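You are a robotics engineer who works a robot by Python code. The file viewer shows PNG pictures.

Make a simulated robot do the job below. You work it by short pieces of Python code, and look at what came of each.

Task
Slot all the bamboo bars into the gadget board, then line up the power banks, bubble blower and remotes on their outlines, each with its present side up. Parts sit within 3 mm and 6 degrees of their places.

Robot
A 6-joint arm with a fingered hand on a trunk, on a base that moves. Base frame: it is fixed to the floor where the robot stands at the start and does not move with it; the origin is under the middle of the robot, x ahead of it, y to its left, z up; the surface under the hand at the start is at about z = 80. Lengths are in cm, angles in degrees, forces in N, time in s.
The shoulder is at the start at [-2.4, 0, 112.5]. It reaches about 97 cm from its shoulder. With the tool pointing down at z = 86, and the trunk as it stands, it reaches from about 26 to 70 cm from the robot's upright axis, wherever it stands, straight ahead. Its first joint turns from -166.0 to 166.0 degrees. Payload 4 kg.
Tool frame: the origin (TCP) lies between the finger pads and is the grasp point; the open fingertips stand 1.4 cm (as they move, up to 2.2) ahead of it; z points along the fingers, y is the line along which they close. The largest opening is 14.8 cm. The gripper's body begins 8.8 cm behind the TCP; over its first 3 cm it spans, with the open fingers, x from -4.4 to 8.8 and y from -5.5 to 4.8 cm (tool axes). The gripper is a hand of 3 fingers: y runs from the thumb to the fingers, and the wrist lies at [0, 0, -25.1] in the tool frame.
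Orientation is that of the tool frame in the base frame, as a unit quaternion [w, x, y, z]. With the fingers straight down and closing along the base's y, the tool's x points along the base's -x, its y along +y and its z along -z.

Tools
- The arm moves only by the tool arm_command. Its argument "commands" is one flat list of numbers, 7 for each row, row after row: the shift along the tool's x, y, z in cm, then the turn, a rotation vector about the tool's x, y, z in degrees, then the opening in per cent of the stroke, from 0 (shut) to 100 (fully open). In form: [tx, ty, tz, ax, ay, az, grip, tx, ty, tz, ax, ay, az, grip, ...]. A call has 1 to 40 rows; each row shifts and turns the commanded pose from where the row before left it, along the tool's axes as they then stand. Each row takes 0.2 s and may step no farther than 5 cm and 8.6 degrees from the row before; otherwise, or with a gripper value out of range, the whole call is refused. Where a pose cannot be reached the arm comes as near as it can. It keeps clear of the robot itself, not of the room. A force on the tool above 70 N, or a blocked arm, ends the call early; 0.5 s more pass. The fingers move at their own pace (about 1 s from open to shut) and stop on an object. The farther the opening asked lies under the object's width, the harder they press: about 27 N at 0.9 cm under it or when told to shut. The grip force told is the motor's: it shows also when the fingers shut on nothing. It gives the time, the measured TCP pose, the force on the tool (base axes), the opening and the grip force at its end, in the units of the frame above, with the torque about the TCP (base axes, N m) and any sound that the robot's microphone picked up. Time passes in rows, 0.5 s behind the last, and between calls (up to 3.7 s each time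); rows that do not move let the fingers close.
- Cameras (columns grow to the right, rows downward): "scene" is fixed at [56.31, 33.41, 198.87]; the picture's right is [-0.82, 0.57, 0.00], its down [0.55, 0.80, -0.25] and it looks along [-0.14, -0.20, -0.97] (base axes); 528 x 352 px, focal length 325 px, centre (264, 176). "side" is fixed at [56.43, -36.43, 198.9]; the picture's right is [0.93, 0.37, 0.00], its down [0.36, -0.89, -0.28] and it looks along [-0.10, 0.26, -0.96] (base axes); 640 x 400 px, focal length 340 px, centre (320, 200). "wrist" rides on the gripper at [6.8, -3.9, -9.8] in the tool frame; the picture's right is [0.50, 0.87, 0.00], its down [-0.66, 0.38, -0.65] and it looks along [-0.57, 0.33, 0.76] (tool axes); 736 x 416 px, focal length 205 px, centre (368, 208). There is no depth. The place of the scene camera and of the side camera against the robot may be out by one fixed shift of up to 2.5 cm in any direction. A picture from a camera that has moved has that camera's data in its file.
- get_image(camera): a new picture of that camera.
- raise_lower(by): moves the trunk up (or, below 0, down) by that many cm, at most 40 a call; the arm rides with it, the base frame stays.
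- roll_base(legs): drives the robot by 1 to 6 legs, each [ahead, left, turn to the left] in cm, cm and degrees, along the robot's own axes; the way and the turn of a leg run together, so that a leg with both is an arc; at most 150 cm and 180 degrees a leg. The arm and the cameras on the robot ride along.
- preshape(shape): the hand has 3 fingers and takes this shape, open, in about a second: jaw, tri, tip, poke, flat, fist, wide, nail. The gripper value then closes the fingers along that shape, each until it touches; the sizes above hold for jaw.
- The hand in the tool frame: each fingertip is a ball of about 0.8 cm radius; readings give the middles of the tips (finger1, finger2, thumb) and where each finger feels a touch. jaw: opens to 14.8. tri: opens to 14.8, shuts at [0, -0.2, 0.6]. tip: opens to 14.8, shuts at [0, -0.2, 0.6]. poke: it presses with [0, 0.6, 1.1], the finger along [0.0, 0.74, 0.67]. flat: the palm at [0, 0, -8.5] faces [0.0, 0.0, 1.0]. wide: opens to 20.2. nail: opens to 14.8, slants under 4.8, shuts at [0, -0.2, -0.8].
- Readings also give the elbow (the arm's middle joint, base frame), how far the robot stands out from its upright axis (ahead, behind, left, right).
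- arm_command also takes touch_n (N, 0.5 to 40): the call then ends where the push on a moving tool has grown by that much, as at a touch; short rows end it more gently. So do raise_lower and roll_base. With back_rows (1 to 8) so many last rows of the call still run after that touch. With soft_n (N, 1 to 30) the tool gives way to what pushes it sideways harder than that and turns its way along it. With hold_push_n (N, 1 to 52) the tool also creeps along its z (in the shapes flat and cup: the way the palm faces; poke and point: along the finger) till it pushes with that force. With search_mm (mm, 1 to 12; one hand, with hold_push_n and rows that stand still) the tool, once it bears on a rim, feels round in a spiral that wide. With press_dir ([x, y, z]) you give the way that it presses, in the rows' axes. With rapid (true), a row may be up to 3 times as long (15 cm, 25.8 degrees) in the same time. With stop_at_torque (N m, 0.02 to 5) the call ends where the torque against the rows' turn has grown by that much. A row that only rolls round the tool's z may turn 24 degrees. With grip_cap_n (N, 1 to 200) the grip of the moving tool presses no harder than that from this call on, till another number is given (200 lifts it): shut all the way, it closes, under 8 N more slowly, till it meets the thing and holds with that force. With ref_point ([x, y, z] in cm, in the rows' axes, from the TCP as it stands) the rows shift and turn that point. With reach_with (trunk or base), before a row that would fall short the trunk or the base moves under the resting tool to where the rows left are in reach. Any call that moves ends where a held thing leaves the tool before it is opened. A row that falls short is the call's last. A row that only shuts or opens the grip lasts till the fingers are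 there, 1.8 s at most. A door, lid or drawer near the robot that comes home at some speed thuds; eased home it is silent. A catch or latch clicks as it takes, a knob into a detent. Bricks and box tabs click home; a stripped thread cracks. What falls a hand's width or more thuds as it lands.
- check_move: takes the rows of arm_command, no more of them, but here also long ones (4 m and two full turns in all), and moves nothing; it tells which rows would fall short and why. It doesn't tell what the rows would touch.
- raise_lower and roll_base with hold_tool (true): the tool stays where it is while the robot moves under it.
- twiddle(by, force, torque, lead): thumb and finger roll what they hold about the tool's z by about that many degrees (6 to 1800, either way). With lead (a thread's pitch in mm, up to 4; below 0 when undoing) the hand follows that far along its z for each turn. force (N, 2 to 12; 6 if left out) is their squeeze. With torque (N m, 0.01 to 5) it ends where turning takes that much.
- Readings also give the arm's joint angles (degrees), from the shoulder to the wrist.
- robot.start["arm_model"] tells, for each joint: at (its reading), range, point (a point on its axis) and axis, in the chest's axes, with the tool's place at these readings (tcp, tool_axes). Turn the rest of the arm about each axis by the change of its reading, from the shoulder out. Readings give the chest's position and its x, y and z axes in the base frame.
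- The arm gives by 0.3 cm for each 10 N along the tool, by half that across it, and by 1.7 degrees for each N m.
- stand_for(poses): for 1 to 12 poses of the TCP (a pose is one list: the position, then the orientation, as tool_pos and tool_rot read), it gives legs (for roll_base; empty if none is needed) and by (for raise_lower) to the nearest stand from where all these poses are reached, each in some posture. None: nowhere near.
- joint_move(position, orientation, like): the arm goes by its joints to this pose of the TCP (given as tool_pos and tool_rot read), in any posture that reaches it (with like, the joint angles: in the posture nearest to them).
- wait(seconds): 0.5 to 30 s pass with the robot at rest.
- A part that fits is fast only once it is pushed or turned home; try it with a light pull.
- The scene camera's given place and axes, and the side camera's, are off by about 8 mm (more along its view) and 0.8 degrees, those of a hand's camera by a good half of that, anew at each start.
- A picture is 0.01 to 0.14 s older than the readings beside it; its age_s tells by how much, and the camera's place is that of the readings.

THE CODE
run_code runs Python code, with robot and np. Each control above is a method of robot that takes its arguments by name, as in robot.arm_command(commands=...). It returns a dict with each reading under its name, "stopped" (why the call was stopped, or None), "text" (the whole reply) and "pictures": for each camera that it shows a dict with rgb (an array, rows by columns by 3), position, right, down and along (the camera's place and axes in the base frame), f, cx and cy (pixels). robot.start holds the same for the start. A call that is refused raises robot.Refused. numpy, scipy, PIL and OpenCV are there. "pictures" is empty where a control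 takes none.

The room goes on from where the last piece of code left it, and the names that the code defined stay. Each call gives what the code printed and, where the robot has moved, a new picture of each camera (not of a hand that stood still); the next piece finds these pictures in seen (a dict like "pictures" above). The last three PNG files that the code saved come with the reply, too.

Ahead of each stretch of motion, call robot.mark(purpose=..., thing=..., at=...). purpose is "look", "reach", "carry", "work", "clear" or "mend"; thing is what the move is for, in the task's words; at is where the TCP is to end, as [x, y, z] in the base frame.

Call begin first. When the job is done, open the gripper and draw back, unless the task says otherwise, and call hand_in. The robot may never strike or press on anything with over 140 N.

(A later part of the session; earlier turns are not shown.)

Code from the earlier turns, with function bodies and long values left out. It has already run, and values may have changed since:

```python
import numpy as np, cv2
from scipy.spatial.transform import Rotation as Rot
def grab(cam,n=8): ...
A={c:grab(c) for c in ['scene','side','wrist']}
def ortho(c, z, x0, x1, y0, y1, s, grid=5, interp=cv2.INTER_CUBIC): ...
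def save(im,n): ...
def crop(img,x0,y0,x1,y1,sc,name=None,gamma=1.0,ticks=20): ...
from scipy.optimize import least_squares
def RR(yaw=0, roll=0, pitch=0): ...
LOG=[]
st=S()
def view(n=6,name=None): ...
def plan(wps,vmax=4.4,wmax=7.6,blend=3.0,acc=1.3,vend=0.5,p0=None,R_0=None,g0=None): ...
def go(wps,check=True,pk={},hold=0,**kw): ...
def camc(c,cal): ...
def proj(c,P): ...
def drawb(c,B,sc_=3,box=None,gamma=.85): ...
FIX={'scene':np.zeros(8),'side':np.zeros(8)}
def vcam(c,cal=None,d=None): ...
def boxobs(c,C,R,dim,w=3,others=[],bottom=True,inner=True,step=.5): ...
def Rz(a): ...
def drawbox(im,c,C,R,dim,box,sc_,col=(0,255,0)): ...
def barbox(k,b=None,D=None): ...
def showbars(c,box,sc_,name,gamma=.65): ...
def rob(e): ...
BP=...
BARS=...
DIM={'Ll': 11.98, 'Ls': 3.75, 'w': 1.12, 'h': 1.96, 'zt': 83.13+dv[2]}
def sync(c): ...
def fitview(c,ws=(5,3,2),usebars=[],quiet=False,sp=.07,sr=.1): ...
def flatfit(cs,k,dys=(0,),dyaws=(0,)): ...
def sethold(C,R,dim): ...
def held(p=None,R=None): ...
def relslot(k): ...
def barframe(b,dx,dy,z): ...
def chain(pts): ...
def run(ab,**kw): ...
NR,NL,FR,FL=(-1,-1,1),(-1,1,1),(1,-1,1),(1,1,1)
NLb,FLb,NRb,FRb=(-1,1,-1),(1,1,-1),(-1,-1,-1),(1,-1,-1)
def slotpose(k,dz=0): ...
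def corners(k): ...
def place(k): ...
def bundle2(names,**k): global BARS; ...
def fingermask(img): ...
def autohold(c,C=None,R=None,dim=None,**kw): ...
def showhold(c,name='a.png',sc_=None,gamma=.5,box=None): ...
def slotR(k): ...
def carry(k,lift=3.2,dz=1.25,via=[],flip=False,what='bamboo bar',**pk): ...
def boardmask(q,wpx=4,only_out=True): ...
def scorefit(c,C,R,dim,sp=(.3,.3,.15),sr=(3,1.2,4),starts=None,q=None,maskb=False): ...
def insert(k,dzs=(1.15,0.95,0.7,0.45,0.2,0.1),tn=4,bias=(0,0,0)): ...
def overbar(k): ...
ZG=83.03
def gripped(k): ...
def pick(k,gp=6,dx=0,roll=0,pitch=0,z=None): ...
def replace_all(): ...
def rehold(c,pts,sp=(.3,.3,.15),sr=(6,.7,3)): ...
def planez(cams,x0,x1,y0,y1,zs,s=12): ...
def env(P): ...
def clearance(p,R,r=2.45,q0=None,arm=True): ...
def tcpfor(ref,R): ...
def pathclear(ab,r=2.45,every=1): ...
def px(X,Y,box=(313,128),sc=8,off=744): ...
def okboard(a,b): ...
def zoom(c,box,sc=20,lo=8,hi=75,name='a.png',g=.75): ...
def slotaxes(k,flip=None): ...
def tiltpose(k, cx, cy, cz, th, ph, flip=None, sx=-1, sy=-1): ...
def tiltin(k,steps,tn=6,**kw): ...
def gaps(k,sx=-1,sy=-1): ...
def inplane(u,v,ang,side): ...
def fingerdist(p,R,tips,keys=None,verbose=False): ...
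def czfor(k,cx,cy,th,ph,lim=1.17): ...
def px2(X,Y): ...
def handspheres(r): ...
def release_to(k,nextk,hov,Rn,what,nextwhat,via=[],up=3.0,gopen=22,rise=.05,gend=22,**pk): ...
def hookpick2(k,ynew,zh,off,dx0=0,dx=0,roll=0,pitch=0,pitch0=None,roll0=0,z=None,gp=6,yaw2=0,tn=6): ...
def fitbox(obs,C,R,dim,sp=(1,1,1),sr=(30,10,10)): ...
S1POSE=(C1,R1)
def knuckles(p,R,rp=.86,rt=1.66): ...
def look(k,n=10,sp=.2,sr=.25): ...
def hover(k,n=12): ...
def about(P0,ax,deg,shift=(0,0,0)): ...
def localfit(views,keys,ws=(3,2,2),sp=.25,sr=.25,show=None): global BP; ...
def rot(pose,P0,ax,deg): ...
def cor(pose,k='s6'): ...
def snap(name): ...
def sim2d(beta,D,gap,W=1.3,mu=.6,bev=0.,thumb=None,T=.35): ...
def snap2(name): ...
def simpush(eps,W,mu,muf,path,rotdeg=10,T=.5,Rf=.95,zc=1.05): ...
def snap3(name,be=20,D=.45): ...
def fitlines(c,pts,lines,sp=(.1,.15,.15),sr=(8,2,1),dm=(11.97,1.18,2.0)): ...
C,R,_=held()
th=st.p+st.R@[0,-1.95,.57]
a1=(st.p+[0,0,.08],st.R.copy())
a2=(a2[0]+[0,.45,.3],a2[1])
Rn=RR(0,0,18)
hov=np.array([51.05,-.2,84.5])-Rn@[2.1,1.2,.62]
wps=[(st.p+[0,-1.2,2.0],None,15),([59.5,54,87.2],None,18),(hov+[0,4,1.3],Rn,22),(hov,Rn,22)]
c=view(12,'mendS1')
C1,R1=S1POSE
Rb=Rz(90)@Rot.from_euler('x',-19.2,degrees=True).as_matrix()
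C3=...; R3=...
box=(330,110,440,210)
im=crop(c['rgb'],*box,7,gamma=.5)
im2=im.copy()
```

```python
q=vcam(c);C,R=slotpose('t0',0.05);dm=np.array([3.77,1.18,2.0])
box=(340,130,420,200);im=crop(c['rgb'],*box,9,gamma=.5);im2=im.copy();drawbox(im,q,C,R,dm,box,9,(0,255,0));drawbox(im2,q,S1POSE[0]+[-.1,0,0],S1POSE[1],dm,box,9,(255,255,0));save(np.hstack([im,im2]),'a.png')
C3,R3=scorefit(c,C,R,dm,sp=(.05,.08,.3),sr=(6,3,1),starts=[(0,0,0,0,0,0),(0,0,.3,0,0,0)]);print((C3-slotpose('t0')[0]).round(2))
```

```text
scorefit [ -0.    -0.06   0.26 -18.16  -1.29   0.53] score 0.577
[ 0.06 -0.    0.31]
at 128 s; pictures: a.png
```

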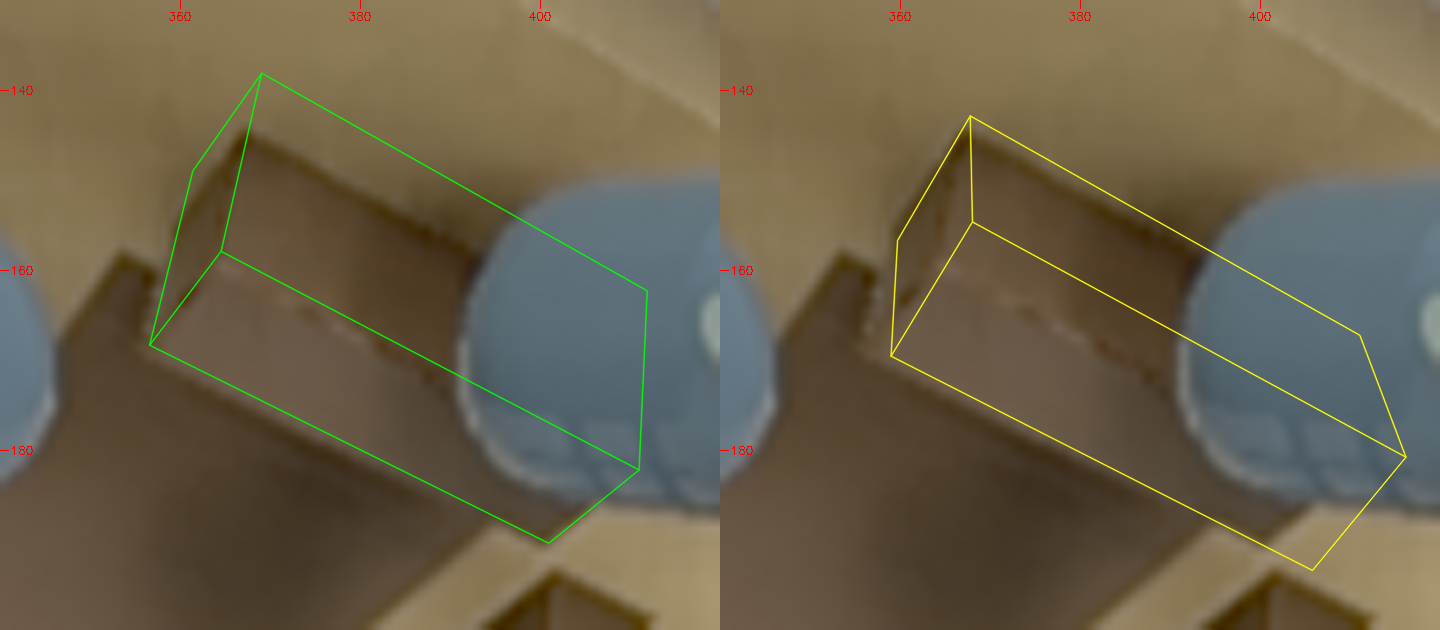

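```python
place('t0')
b=BARS['L7'];Rn=RR(b[2],0,8);hov=barframe(b,-.08,1.72,85.0)
wps=[([57,-12,86.8],None,22),(hov+[0,0.5,1.3],Rn,22),(hov,Rn,22)]
print(pathclear(plan(wps,blend=2.0)))
robot.mark(purpose='reach',thing='bamboo bar',at=[61.6,-23.9,83.0])
r=go(wps,pk=dict(blend=2.0),hold=1)
def overbar(k):
    c=view(8,'over'+k);ub=[x for x in BARS if x!=k and abs(BARS[x][1]-BARS[k][1])<9];fitview(c,ws=(7,5,3,2),usebars=ub,sp=.2,sr=.2);sync(c);flatfit([vcam(c)],k,(0,),(0,))
    print([(st.p+st.R@t).round(2).tolist() for t in c['tips']]);showbars(c,(110,0,520,300),3,'a.png',gamma=.55);return c
c=overbar('L7');flatfit([vcam(c)],'L8')
```

```text
{'mirror': (4.1, 'hand', 8)}
t 130.7 stop None | p [61.8, -25.54, 84.98] rv [ 0.  -8.1  0.1] F [0.1, -0.9, 0.6] M [0.0, -0.01, 0.01] gap 3.18 gf 0.1
    {'fingertips': [[2.11, 1.21, 0.63], [-2.0, 1.31, 0.56], [0.07, -2.37, 0.66]], 'joint angles': [33.1, 55.7, 0.0, 63.3, 11.4, 48.3, -129.9], "joints allow a turn about the tool's z of": [300.0, -40.0], 'robot x, y, heading': [6.33, 9.77, 0.0], 'chest position': [0.68, 10.11, 112.89]}
    rows 11 err [ 0.17  0.29 -0.02] [ 0.02 -0.15 -0.11]
   view n 210 med 0.32 d [-0.03 -0.06 -0.05 -0.08 -0.16  0.21]
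   pose [ 61.78 -25.56  84.97] [-0.07 -8.31  0.44]
Traceback (most recent call last):
  File "code123", line 10, in <module>
    c=overbar('L7');flatfit([vcam(c)],'L8')
  File "code123", line 8, in overbar
    c=view(8,'over'+k);ub=[x for x in BARS if x!=k and abs(BARS[x][1]-BARS[k][1])<9];fitview(c,ws=(7,5,3,2),usebars=ub,sp=.2,sr=.2);sync(c);flatfit([vcam(c)],k,(0,),(0,))
                                                                                                                                            ~~~~~~~^^^^^^^^^^^^^^^^^^^^^^^
  File "code25", line 11, in flatfit
    f=searchbox(cs,C,R,dim,[(0,dy,0,a) for dy in dys for a in dyaws],others=[barbox(x) for x in BARS if x!=k],sp=(.3,.3,.02),sr=(.3,.1,3))
  File "code25", line 5, in searchbox
    f=fitbox(cs,C+R@np.array(o[:3]),R@Rz(o[3]),dim,ws=(4,3,2),others=others,**kw)
TypeError: fitbox() got an unexpected keyword argument 'ws'
at 131 s; pictures: scene, wrist, side
```

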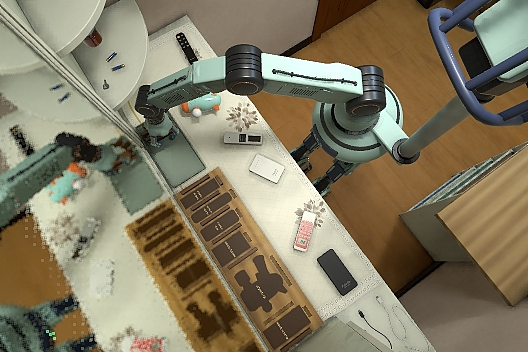

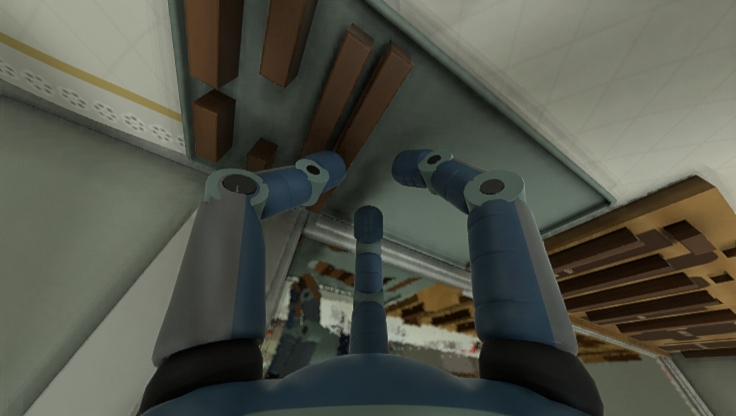

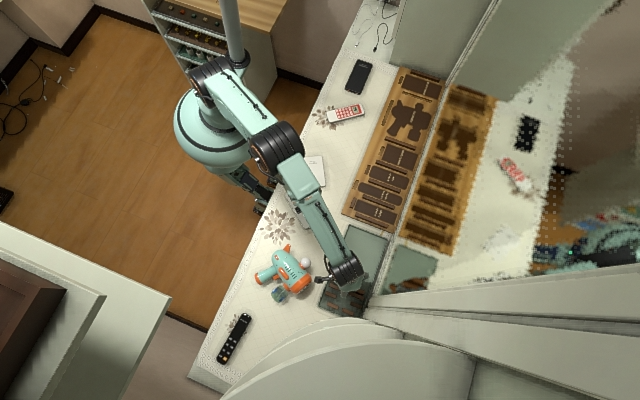

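```python
def flatfit(cs,k,*a):
    q=cs[0];b=list(BARS[k]);oth=[barbox(x) for x in BARS if x!=k]
    for w in(4,3,2):
        C,R,dim=barbox(k,b);U,m,n,_=boxobs(q,C,R,dim,w=w,others=oth)
        def f(x):
            C,R,_=barbox(k,x);return np.r_[rob(np.sum((proj(q,C+(U*np.array(dim)/2)@R.T)-m)*n,1)/.6),(x-np.array(BARS[k]))/[.3,.3,3]]
        r=least_squares(f,b);b=list(r.x)
    BARS[k]=b;print('  ',k,np.round(b,2),len(U),np.median(np.abs(r.fun[:-3])).round(2))
c=LOG[-1]
flatfit([vcam(c)],'L7');flatfit([vcam(c)],'L8')
print([(st.p+st.R@t).round(2).tolist() for t in c['tips']]);showbars(c,(150,0,520,280),3.5,'a.png',gamma=.55)
```

```text
L7 [ 61.67 -27.53   0.42] 37 0.58
   L8 [ 62.05 -29.37   0.35] 29 0.66
[[59.77, -24.36, 84.04], [63.83, -24.23, 84.7], [61.82, -27.93, 84.31]]
at 131 s; pictures: a.png
```

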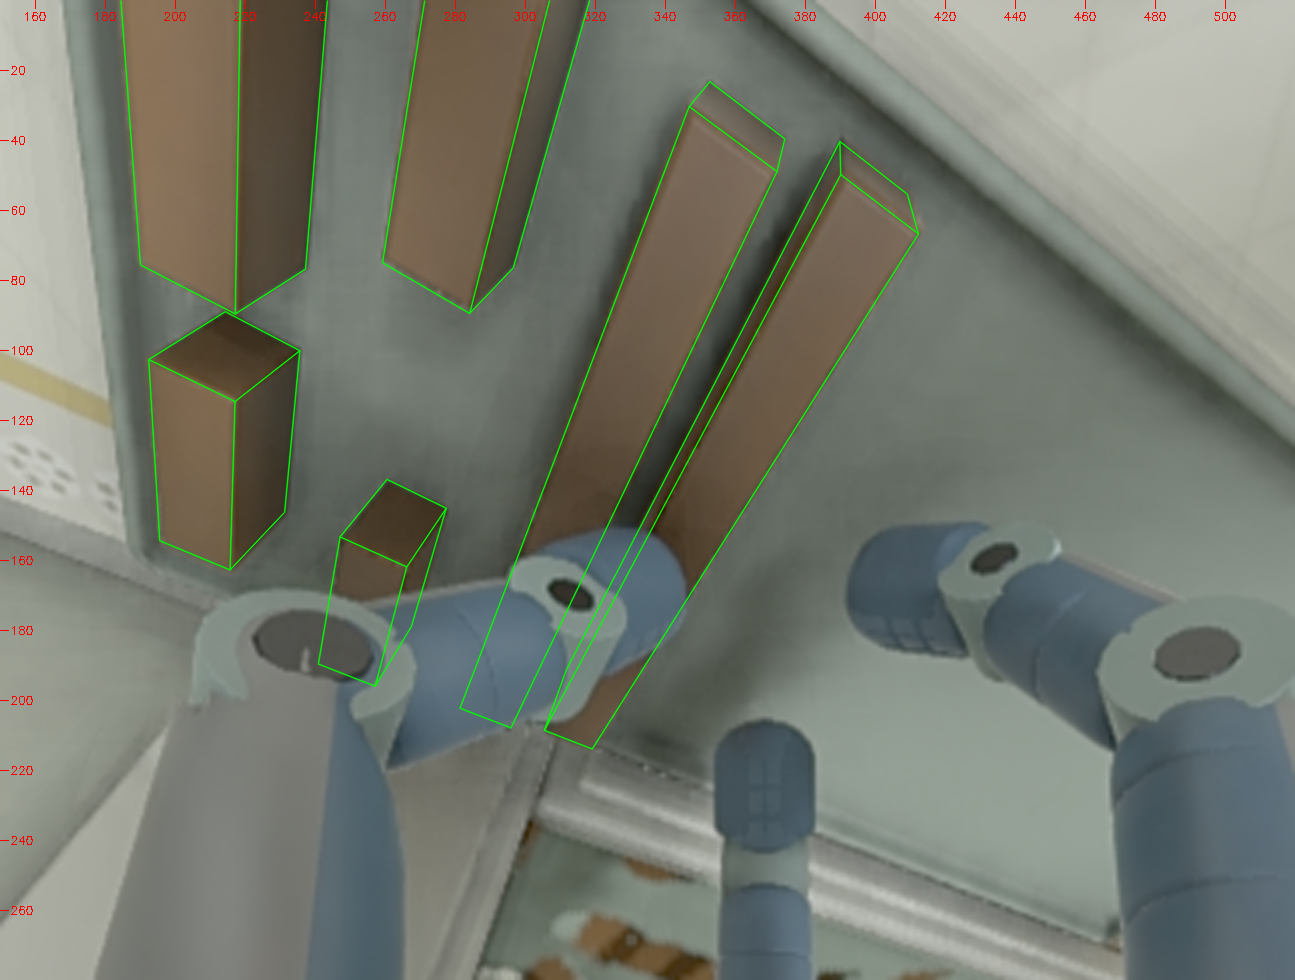

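```python
def hookpick2(k,ynew,zh,off,dx0=0,dx=0,roll=0,pitch=0,pitch0=None,roll0=0,z=None,gp=6,yaw2=0,tn=6,settle=3,cap=8,xnew=None):
    b=BARS[k];b2=[b[0] if xnew is None else xnew,ynew,yaw2];pitch0=pitch if pitch0 is None else pitch0;z=z or ZG
    R1=RR(b[2],roll0,pitch0);R2=RR(yaw2,roll0,pitch0);R3=RR(yaw2,roll,pitch);Rm=RR(yaw2,(roll+roll0)/2,(pitch+pitch0)/2)
    n=int(np.ceil(np.hypot(ynew-b[1],b2[0]-b[0])/.55));oy=.5+.6*np.sin(np.radians(roll));ox=-.6*np.sin(np.radians(pitch));ox0=-.6*np.sin(np.radians(pitch0))
    ab=chain([(barframe(b,dx0+ox0,off,zh+.3),R1,22,2),(barframe(b,dx0+ox0,off,zh),R1,22,1),(None,None,22,1),(barframe(b2,dx0+ox0,off,zh),R2,22,n),(None,None,22,1),
          (barframe(b2,(dx+dx0)/2+ox,oy+.3,zh-.12),Rm,22,1),(barframe(b2,dx+ox,oy+.15,z),R3,22,2),(barframe(b2,dx+ox,oy,z),None,22,1),(None,None,gp,1),(None,None,gp,settle)])
    r=run(ab,touch_n=tn,grip_cap_n=cap)
    if r['stopped'] is None: BARS[k]=b2
    return r
def gripped(k):
    c=view(8,'grip'+k);ub=[x for x in BARS if x!=k and abs(BARS[x][1]-BARS[k][1])<13];c['held']=[barbox(k)];fitview(c,ws=(7,5,3,2),usebars=ub,sp=.2,sr=.2);sync(c)
    C,R_,dim=barbox(k);autohold(c,C+[.05,.05,.15],R_@Rot.from_euler('x',3,degrees=True).as_matrix(),dim);showhold(c);return c
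robot.mark(purpose='reach',thing='bamboo bar',at=[61.6,-24.4,83.0])
r=hookpick2('L7',-24.85,84.15,1.71,pitch=8)
if r['stopped'] is None: c=gripped('L7')
```

```text
t 135.4 stop None | p [61.64, -24.42, 83.3] rv [ 0.  -7.7  0.1] F [-0.6, -0.4, 3.4] M [-0.08, -0.03, 0.05] gap 1.9 gf 7.5
    {'mean force': [-0.05, 0.3, 3.51], 'fingertips': [[0.99, 1.09, 0.42], [-0.62, 0.24, 0.1], [0.04, -1.55, 0.4]], 'touch': [[1.04, 0.56, 1.2], None, [0.21, -1.52, 1.22]], 'joint angles': [32.2, 56.3, 0.0, 65.4, 11.5, 45.9, -129.4], "joints allow a turn about the tool's z of": [300.0, -40.0], 'robot x, y, heading': [6.33, 9.77, 0.0], 'chest position': [0.64, 10.12, 112.89]}
    rows 18 err [ 0.05 -0.07  0.27]
   view n 64 med 0.44 d [-0.11 -0.25 -0.19  0.36 -0.09  0.29]
   pose [ 61.52 -24.63  83.08] [ 0.39 -7.86  0.44]
   scorefit [-0.71 -0.82 -0.21  5.17 -0.51  1.09] score 0.444
   bar [ 61.01 -25.61  81.64] [ 8.2 -0.5  1.1] tips in bar [[-0.38, 2.18, 0.6], [1.17, 1.39, 1.23], [0.53, -0.43, 1.09]]
at 135 s; pictures: scene, wrist, side, a.png
```

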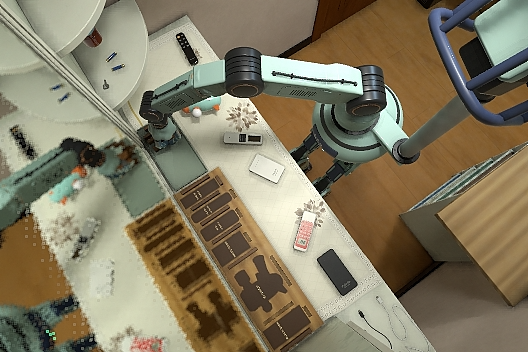

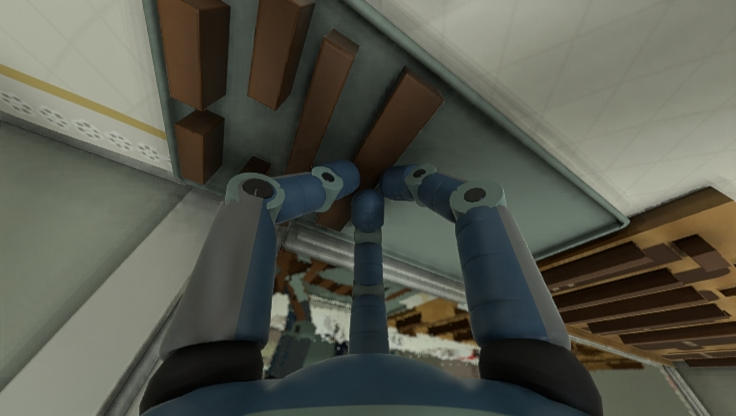

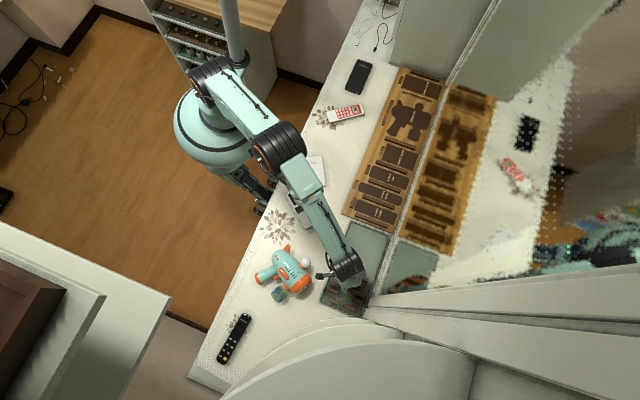

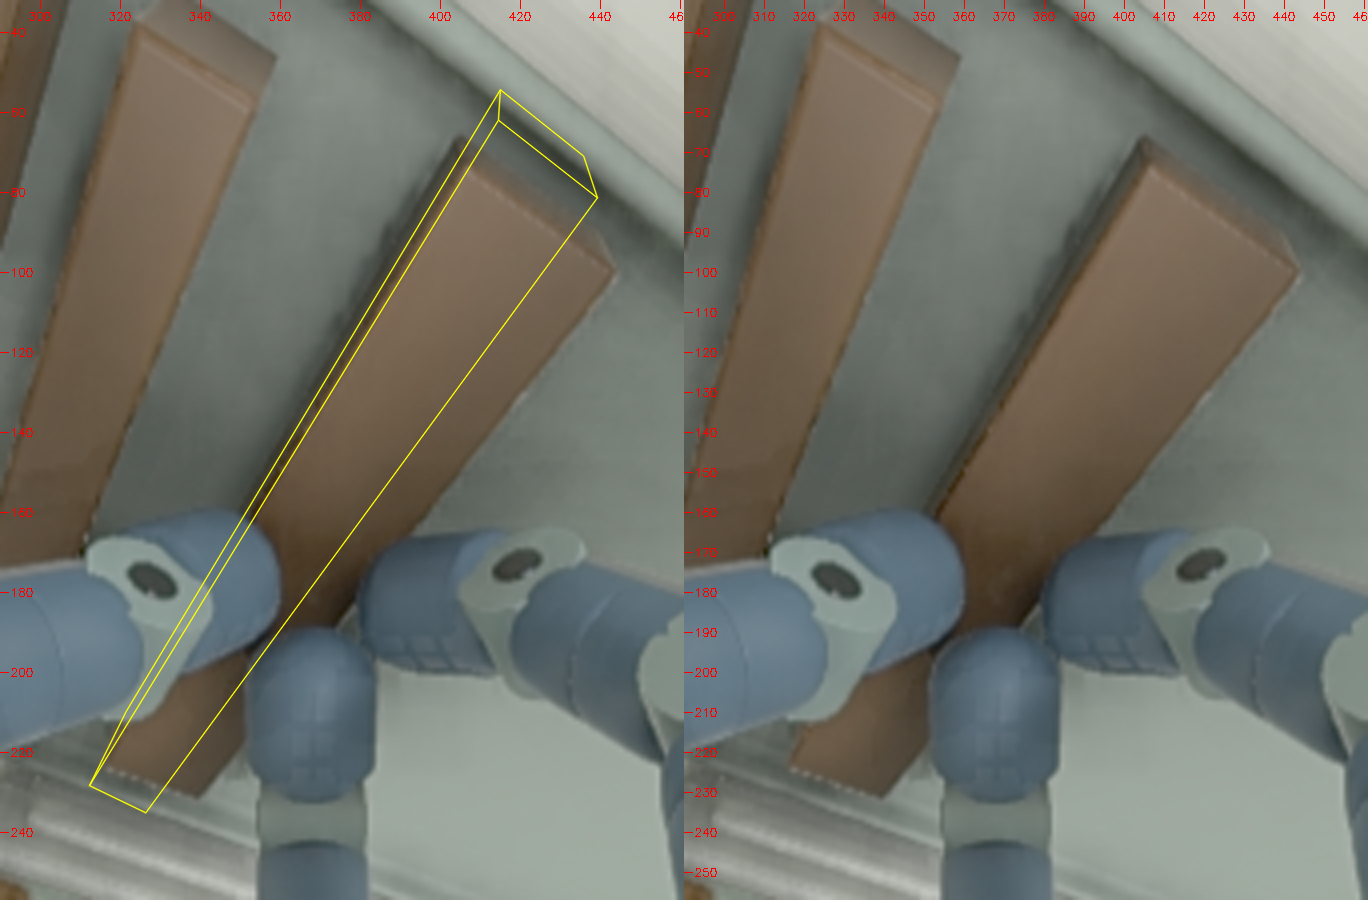

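```python
c=view(16,'L7flat');c['held']=[];sv=dict(BARS);BARS.pop('L7');fitview(c,ws=(7,5,3,2),usebars=['S2','S3','S4','S5'],sp=.2,sr=.2);sync(c);q=vcam(c)
flatfit([q],'L8')
FL_=DIM['zt']-DIM['h'];dmf=np.array([11.95,2.0,1.18])
sethold(np.array([61.7,-24.9,FL_+.59]),np.eye(3),dmf)
b0=(290,32);P=lambda X,Y:(b0[0]+(X-684)/4,b0[1]+Y/4)
fitlines(c,[(NR,P(1147,160)),(NL,P(1301,271)),(FR,P(788,765)),(FL,P(886,799))],[],sp=(.5,.8,.03),sr=(.5,.2,5),dm=dmf)
C7,R7,_=held();C7,R7=scorefit(c,C7,R7,dmf,sp=(.1,.1,.02),sr=(.5,.2,1),starts=[(0,0,0,0,0,0)]);print(C7.round(2),Rot.from_matrix(R7).as_rotvec(degrees=True).round(1),FL_)
box=(150,0,520,280);im=crop(c['rgb'],*box,3.5,gamma=.55)
for k in BARS: drawbox(im,q,*barbox(k),box,3.5)
drawbox(im,q,C7,R7,dmf,box,3.5,(255,255,0));save(im,'a.png')
print([(st.p+st.R@t).round(2).tolist() for t in c['tips']],[(st.p+st.R@t).round(2).tolist() for t in st.r['touch'] if t])
```

```text
view n 58 med 0.35 d [-0.1  -0.08 -0.31  0.59 -0.02  0.05]
   pose [ 61.47 -24.56  82.86] [ 0.8  -7.89  0.34]
numpy/_core/fromnumeric.py:3860: RuntimeWarning: Mean of empty slice.
  return _methods._mean(a, axis=axis, dtype=dtype,
numpy/_core/_methods.py:144: RuntimeWarning: invalid value encountered in scalar divide
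  ret = ret.dtype.type(ret / rcount)
   L8 [ 62.05 -29.37   0.35] 0 nan
   res [ 0.2  0.2  0.5 -1.1 -0.3  2.2 -1.3  1.6]
   scorefit [ 0.04 -0.   -0.01 -0.01  0.16 -0.22] score 0.608
[ 61.44 -25.12  81.18] [0.2 1.  2. ] 80.73353999000118
[[60.54, -23.47, 82.32], [62.09, -24.32, 82.85], [61.49, -26.11, 82.43]] [[60.6, -23.99, 81.53], [61.44, -26.07, 81.6]]
at 135 s; pictures: a.png
```

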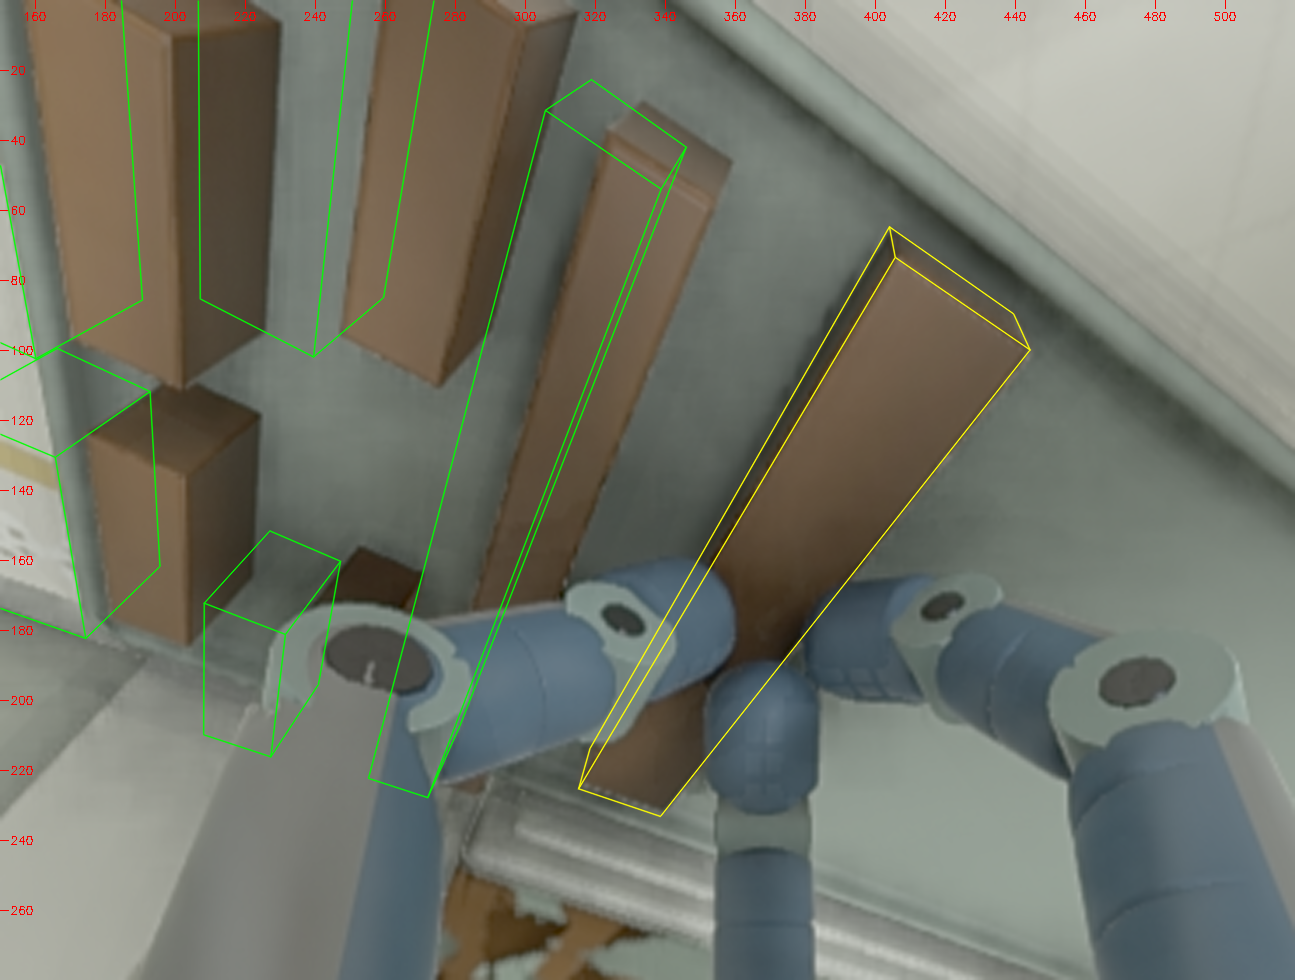

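```python
c['held']=[];fitview(c,ws=(7,5,3,2),usebars=[],sp=.08,sr=.1);sync(c);q=vcam(c)
P=lambda X,Y:(150+X/3.5,Y/3.5)
obs=[('S4',FL,P(183,390)),('S4',FR,P(75,338)),('S4',NL,P(172,35)),('S2',FL,P(438,387)),('S2',FR,P(343,337)),('S5',NL,P(183,475)),('S5',FL,P(188,648)),('L8',NR,P(607,128)),('L8',NL,P(712,200)),('L8',NLb,P(733,160))]
def moved(b,x):
    p=np.array([62,-25,0])+Rz(x[2])@(np.array([b[0],b[1],0])-[62,-25,0]);return [p[0]+x[0],p[1]+x[1],b[2]+x[2]]
def f(x):
    e=[]
    for k,u,p in obs:
        C,R,dim=barbox(k,moved(sv[k],x));e.append(proj(q,C+R@(np.array(u)*dim/2))-p)
    return np.concatenate(e)
r=least_squares(f,[0,1.3,0],loss='soft_l1');print(r.x.round(2),r.fun.round(1))
for k in BARS: BARS[k]=moved(sv[k],r.x)
for k in list(BARS): flatfit([q],k)
sethold(np.array([61.7,-24.9,FL_+.59]),np.eye(3),dmf)
P=lambda X,Y:(b0[0]+(X-684)/4,b0[1]+Y/4)
fitlines(c,[(NR,P(1147,160)),(NL,P(1301,271)),(FR,P(788,765)),(FL,P(886,799))],[],sp=(.5,.8,.03),sr=(.5,.2,5),dm=dmf)
C7,R7,_=held();C7,R7=scorefit(c,C7,R7,dmf,sp=(.1,.1,.02),sr=(.5,.2,1),starts=[(0,0,0,0,0,0)]);print(C7.round(2),Rot.from_matrix(R7).as_rotvec(degrees=True).round(1),FL_)
box=(110,0,736,300);im=drawb(q,BP,2.4,box,.55)
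for k in BARS: drawbox(im,q,*barbox(k),box,2.4)
drawbox(im,q,C7,R7,dmf,box,2.4,(255,255,0));save(im,'a.png')
print([(st.p+st.R@t).round(2).tolist() for t in c['tips']],[(st.p+st.R@t).round(2).tolist() for t in st.r['touch'] if t])
sd=grab('side',8);s0=camc(A['side'],FIX['side']);s1=dict(s0);s1['rgb']=sd['rgb']
save(np.hstack([ortho(s0,81.6,48,74,-40,0,18,grid=2),ortho(s1,81.6,48,74,-40,0,18,grid=2)]),'b.png')
```

```text
view n 61 med 0.3 d [-0.09 -0.06 -0.06  0.08 -0.06  0.04]
   pose [ 61.48 -24.54  83.1 ] [ 0.29 -7.92  0.37]
[-0.61  1.33  2.89] [ -2.1   1.4  -2.3   2.9 -10.   -1.5  -1.6  -1.8  -3.6  -1.7   1.1   3.4
   4.1   2.8  16.9   1.6  17.5   0.6  13.8   0.1]
   L8 [ 61.85 -28.02   3.35] 1 0.17
   S2 [ 57.55 -30.93   0.  ] 24 0.37
   S3 [ 66.28 -30.86   1.6 ] 8 0.15
   S4 [ 59.32 -33.77  -0.16] 28 0.24
   S5 [ 64.46 -33.78  -0.53] 25 0.49
   res [ 0.5  0.5 -0.1 -1.1  0.2  1.2 -1.1  0.8]
   scorefit [ 0.    0.01 -0.   -0.03  0.04 -0.32] score 0.622
[ 61.46 -25.05  81.27] [0.2 0.5 1.6] 80.73353999000118
[[60.55, -23.45, 82.55], [62.1, -24.29, 83.08], [61.5, -26.09, 82.69]] [[60.61, -23.98, 81.77], [61.45, -26.05, 81.85]]
at 135 s; pictures: a.png, b.png
```

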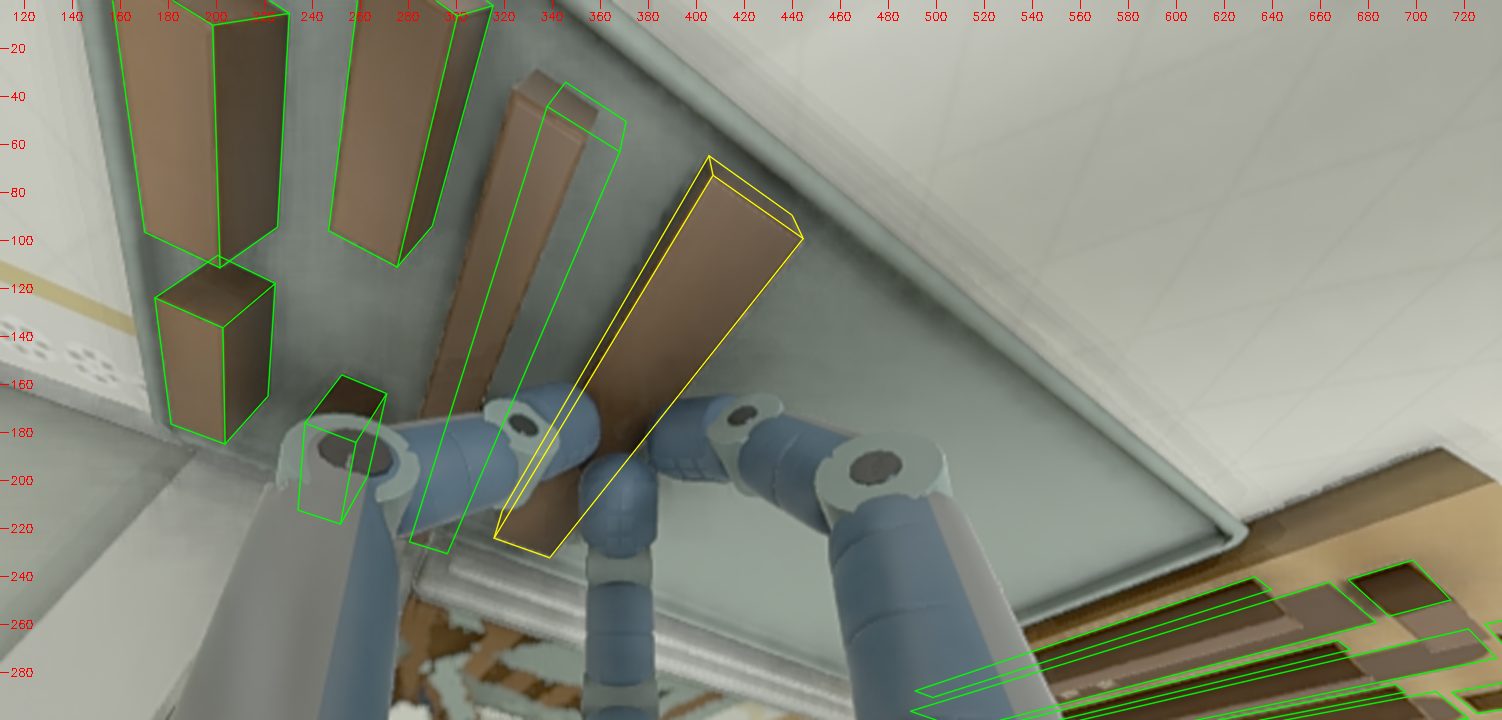

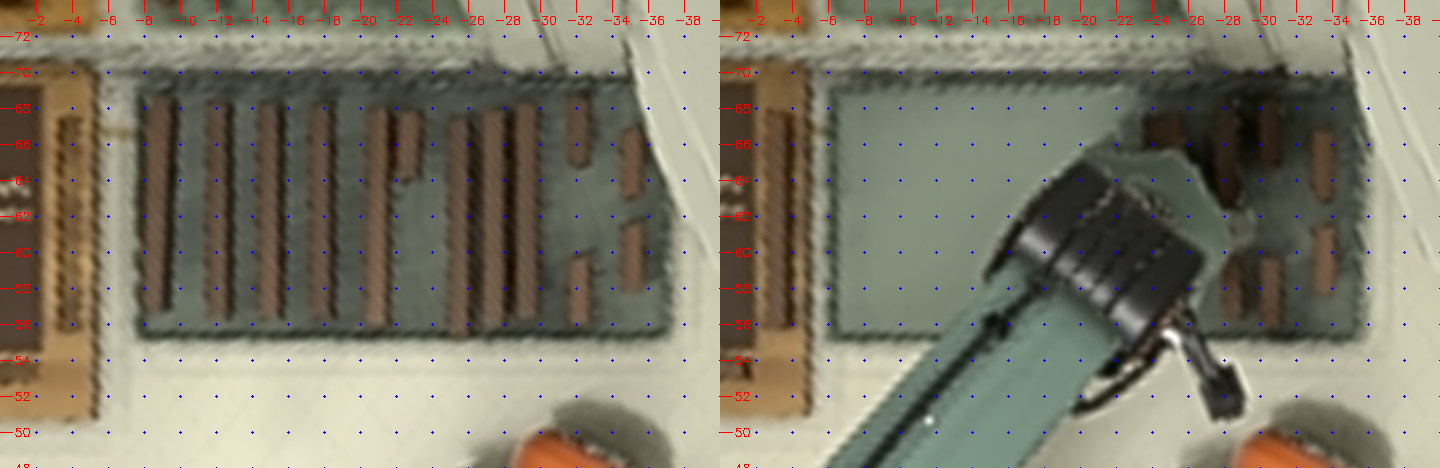

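```python
BARS['L8']=[61.8,-28.55,3.0];flatfit([q],'L8')
robot.mark(purpose='mend',thing='bamboo bar',at=[61.5,-23.0,83.0])
st.p=st.p+[0,0,-.1]
yaw7=1.6;Rf=RR(yaw7,20,0);PAIR=np.array([0,1.21,.61])
def flippose(y,z,C=None,R=None,Rt=None):
    C=C7 if C is None else C;e=Rz(yaw7)[:,1];P=C+e*(1.0+y);P[2]=FL_+z;Rt=Rf if Rt is None else Rt
    return P-Rt@PAIR,Rt
pt,Rt=flippose(-.1,2.07+.55)
print((pt+Rt@[0,-2.4,.6]).round(2))
r=go([(st.p+[0,0,.9],None,6),(st.p+[0,-.1,1.7],RR(yaw7,9,4),22),(pt,Rt,22)],pk=dict(blend=.8),hold=1,touch_n=6)
c=view(12,'L7flip0');c['held']=[(C7,R7,dmf)];fitview(c,ws=(7,5,3,2),usebars=['S2','S4','S5','L8'],sp=.12,sr=.15);sync(c);q=vcam(c)
C7,R7=scorefit(c,C7,R7,dmf,sp=(.15,.15,.03),sr=(.5,.2,1.5),starts=[(0,0,0,0,0,0)]);print(C7.round(2),Rot.from_matrix(R7).as_rotvec(degrees=True).round(1))
box=(150,0,560,300);im=crop(c['rgb'],*box,3.2,gamma=.55)
for k in BARS: drawbox(im,q,*barbox(k),box,3.2)
drawbox(im,q,C7,R7,dmf,box,3.2,(255,255,0));save(im,'a.png')
print([(st.p+st.R@t).round(2).tolist() for t in c['tips']])
```

```text
L8 [ 61.92 -28.62   2.41] 30 0.23
[ 61.54 -27.54  84.6 ]
t 137.3 stop None | p [61.76, -24.75, 84.26] rv [-20.    0.5   1.2] F [-0.2, 0.1, 0.0] M [-0.01, 0.01, 0.01] gap 3.3 gf 0.0
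    {'fingertips': [[2.09, 1.26, 0.48], [-2.2, 1.23, 0.56], [0.03, -2.35, 0.61]], 'joint angles': [24.3, 54.7, 0.0, 67.9, -22.2, 44.5, -100.0], "joints allow a turn about the tool's z of": [270.0, -70.0], 'robot x, y, heading': [6.33, 9.77, 0.0], 'chest position': [0.68, 10.11, 112.89]}
    rows 8 err [ 0.29  0.33 -0.08] [-0.04  0.1  -0.45]
   view n 141 med 0.23 d [-0.2  -0.25 -0.07  0.27  0.04  0.24]
   pose [ 61.57 -24.95  84.22] [-19.84   0.45   1.51]
   scorefit [-0.83 -0.18  0.02  0.09 -0.04 -1.32] score 0.238
[ 60.63 -25.25  81.3 ] [0.3 0.4 0.3]
[[59.44, -23.98, 83.37], [63.73, -23.93, 83.25], [61.6, -27.37, 84.45]]
at 137 s; pictures: scene, wrist, side, a.png
```

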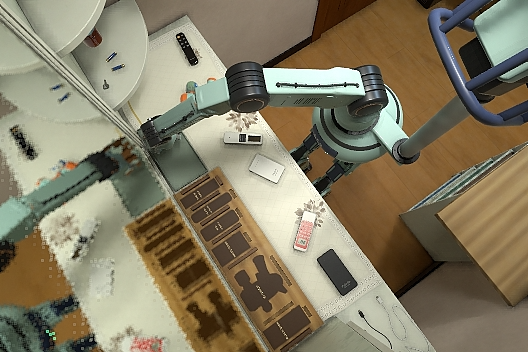

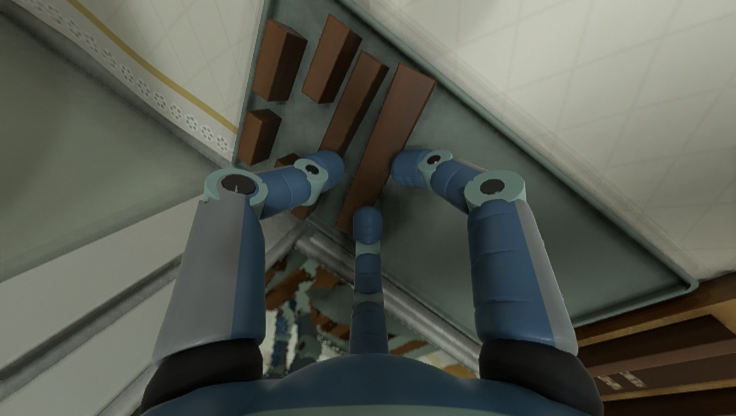

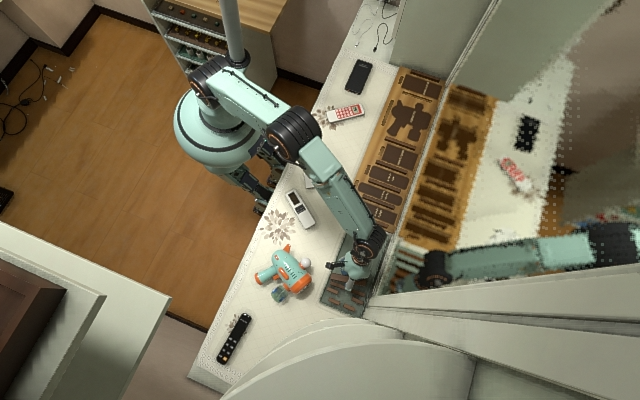

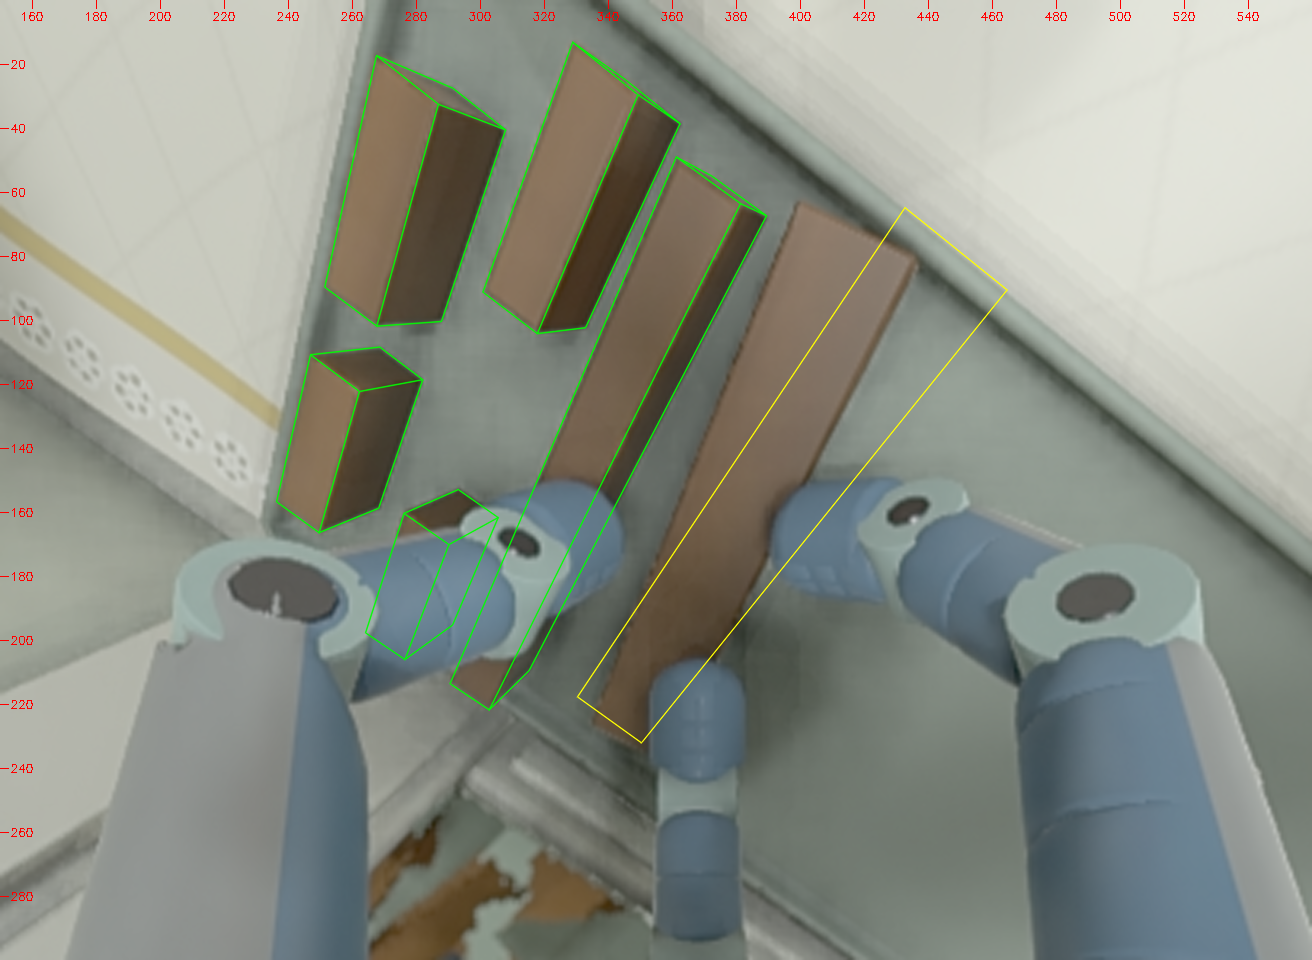

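```python
sethold(np.array([61.6,-25.6,FL_+.59]),Rz(9),dmf)
fitlines(c,[(NR,(399.1,63.1)),(NL,(436.6,81.0)),(FR,(334.4,225.6))],[(NL,FL,(401,152))],sp=(.5,.8,.03),sr=(.3,.2,8),dm=dmf)
C7,R7,_=held();C7,R7=scorefit(c,C7,R7,dmf,sp=(.1,.1,.02),sr=(.3,.2,1),starts=[(0,0,0,0,0,0)]);print(C7.round(2),Rot.from_matrix(R7).as_rotvec(degrees=True).round(1))
box=(290,30,470,260);im=crop(c['rgb'],*box,4,gamma=.55);drawbox(im,q,C7,R7,dmf,box,4,(255,255,0));save(im,'a.png')
```

```text
res [ 1.6  0.1 -0.2 -0.2  0.2  1.8  1.3]
   scorefit [-0.04  0.01  0.    0.06  0.03 -0.23] score 0.728
[ 61.09 -25.59  81.3 ] [ 0.1  0.3 10.2]
at 137 s; pictures: a.png
```

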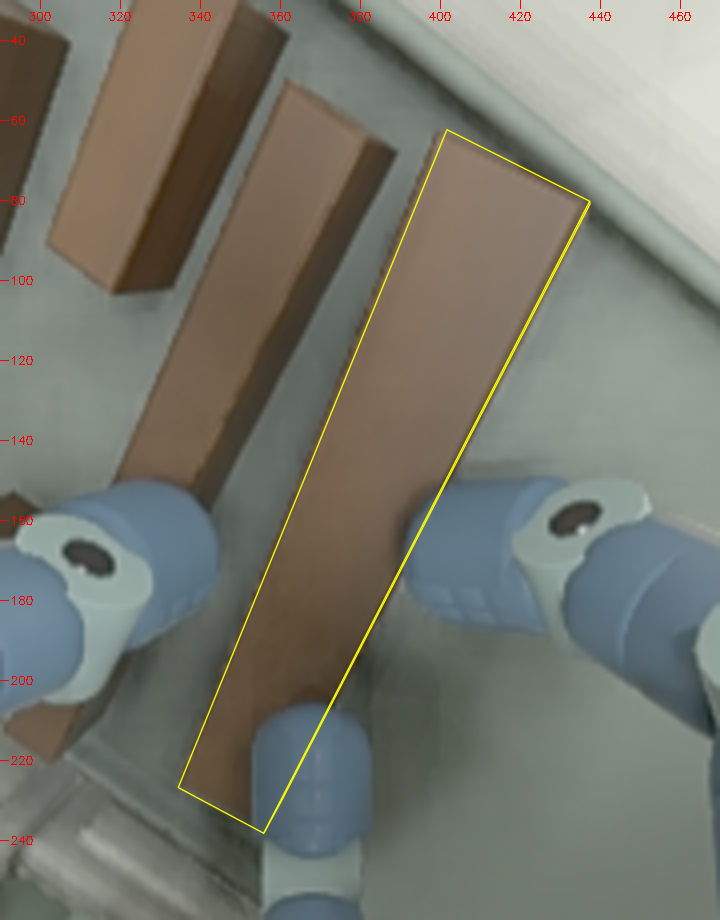

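```python
yaw7=10.2;Rf=Rz(yaw7)@RR(0,22,0);PAIR=np.array([0,1.23,.57])
a=[flippose(-.1,2.07+z) for z in(.45,.2,-.2)]
r=run(chain([(*a[0],None,2),(*a[1],None,1),(*a[2],None,3)]),touch_n=2.5)
c=view(10,'L7flip1');c['held']=[(C7,R7,dmf)];fitview(c,ws=(7,5,3,2),usebars=['S2','S4','S5','L8'],sp=.12,sr=.15);sync(c);q=vcam(c)
def f7(c):
    print('tips',[(R7.T@(st.p+st.R@t-C7)-[0,1,-.59]).round(2).tolist() for t in c['tips']],'touch',[(R7.T@(st.p+st.R@t-C7)-[0,1,-.59]).round(2).tolist() for t in st.r.get('touch',[]) if t])
    box=(290,30,470,260);im=crop(c['rgb'],*box,4,gamma=.55);drawbox(im,vcam(c),C7,R7,dmf,box,4,(255,255,0));save(im,'a.png')
f7(c)
```

```text
t 139.1 stop stopped in row 6: the force on the tool changed by as much as was asked; the commanded pose now lies on the row's line, as far along as the tool got | p [61.15, -25.42, 84.09] rv [-22.3  -1.6   9.7] F [0.9, -0.8, 2.2] M [0.06, -0.02, -0.02] gap 3.25 gf 0.1
    {'fingertips': [[2.09, 1.26, 0.48], [-2.2, 1.23, 0.56], [0.03, -2.35, 0.61]], 'touch': [None, [-1.72, 1.51, 1.49], None], 'joint angles': [24.9, 52.4, 0.0, 74.5, -26.2, 36.5, -104.3], "joints allow a turn about the tool's z of": [270.0, -70.0], 'robot x, y, heading': [6.33, 9.77, 0.0], 'chest position': [0.66, 10.12, 112.89], 'stopped in row 6': "the force on the tool changed by as much as was asked; the commanded pose now lies on the row's line, as far along as the tool got"}
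    rows 6 err [0.06 0.2  0.5 ]
   view n 130 med 0.29 d [-0.16 -0.18 -0.13  0.25 -0.03  0.14]
   pose [ 60.96 -25.52  83.94] [-22.06  -1.78   9.93]
tips [[-2.2, 0.09, 2.3], [2.09, 0.02, 2.25], [-0.16, -3.31, 3.55]] touch [[1.61, -0.07, 1.28]]
at 139 s; pictures: scene, wrist, side, a.png
```

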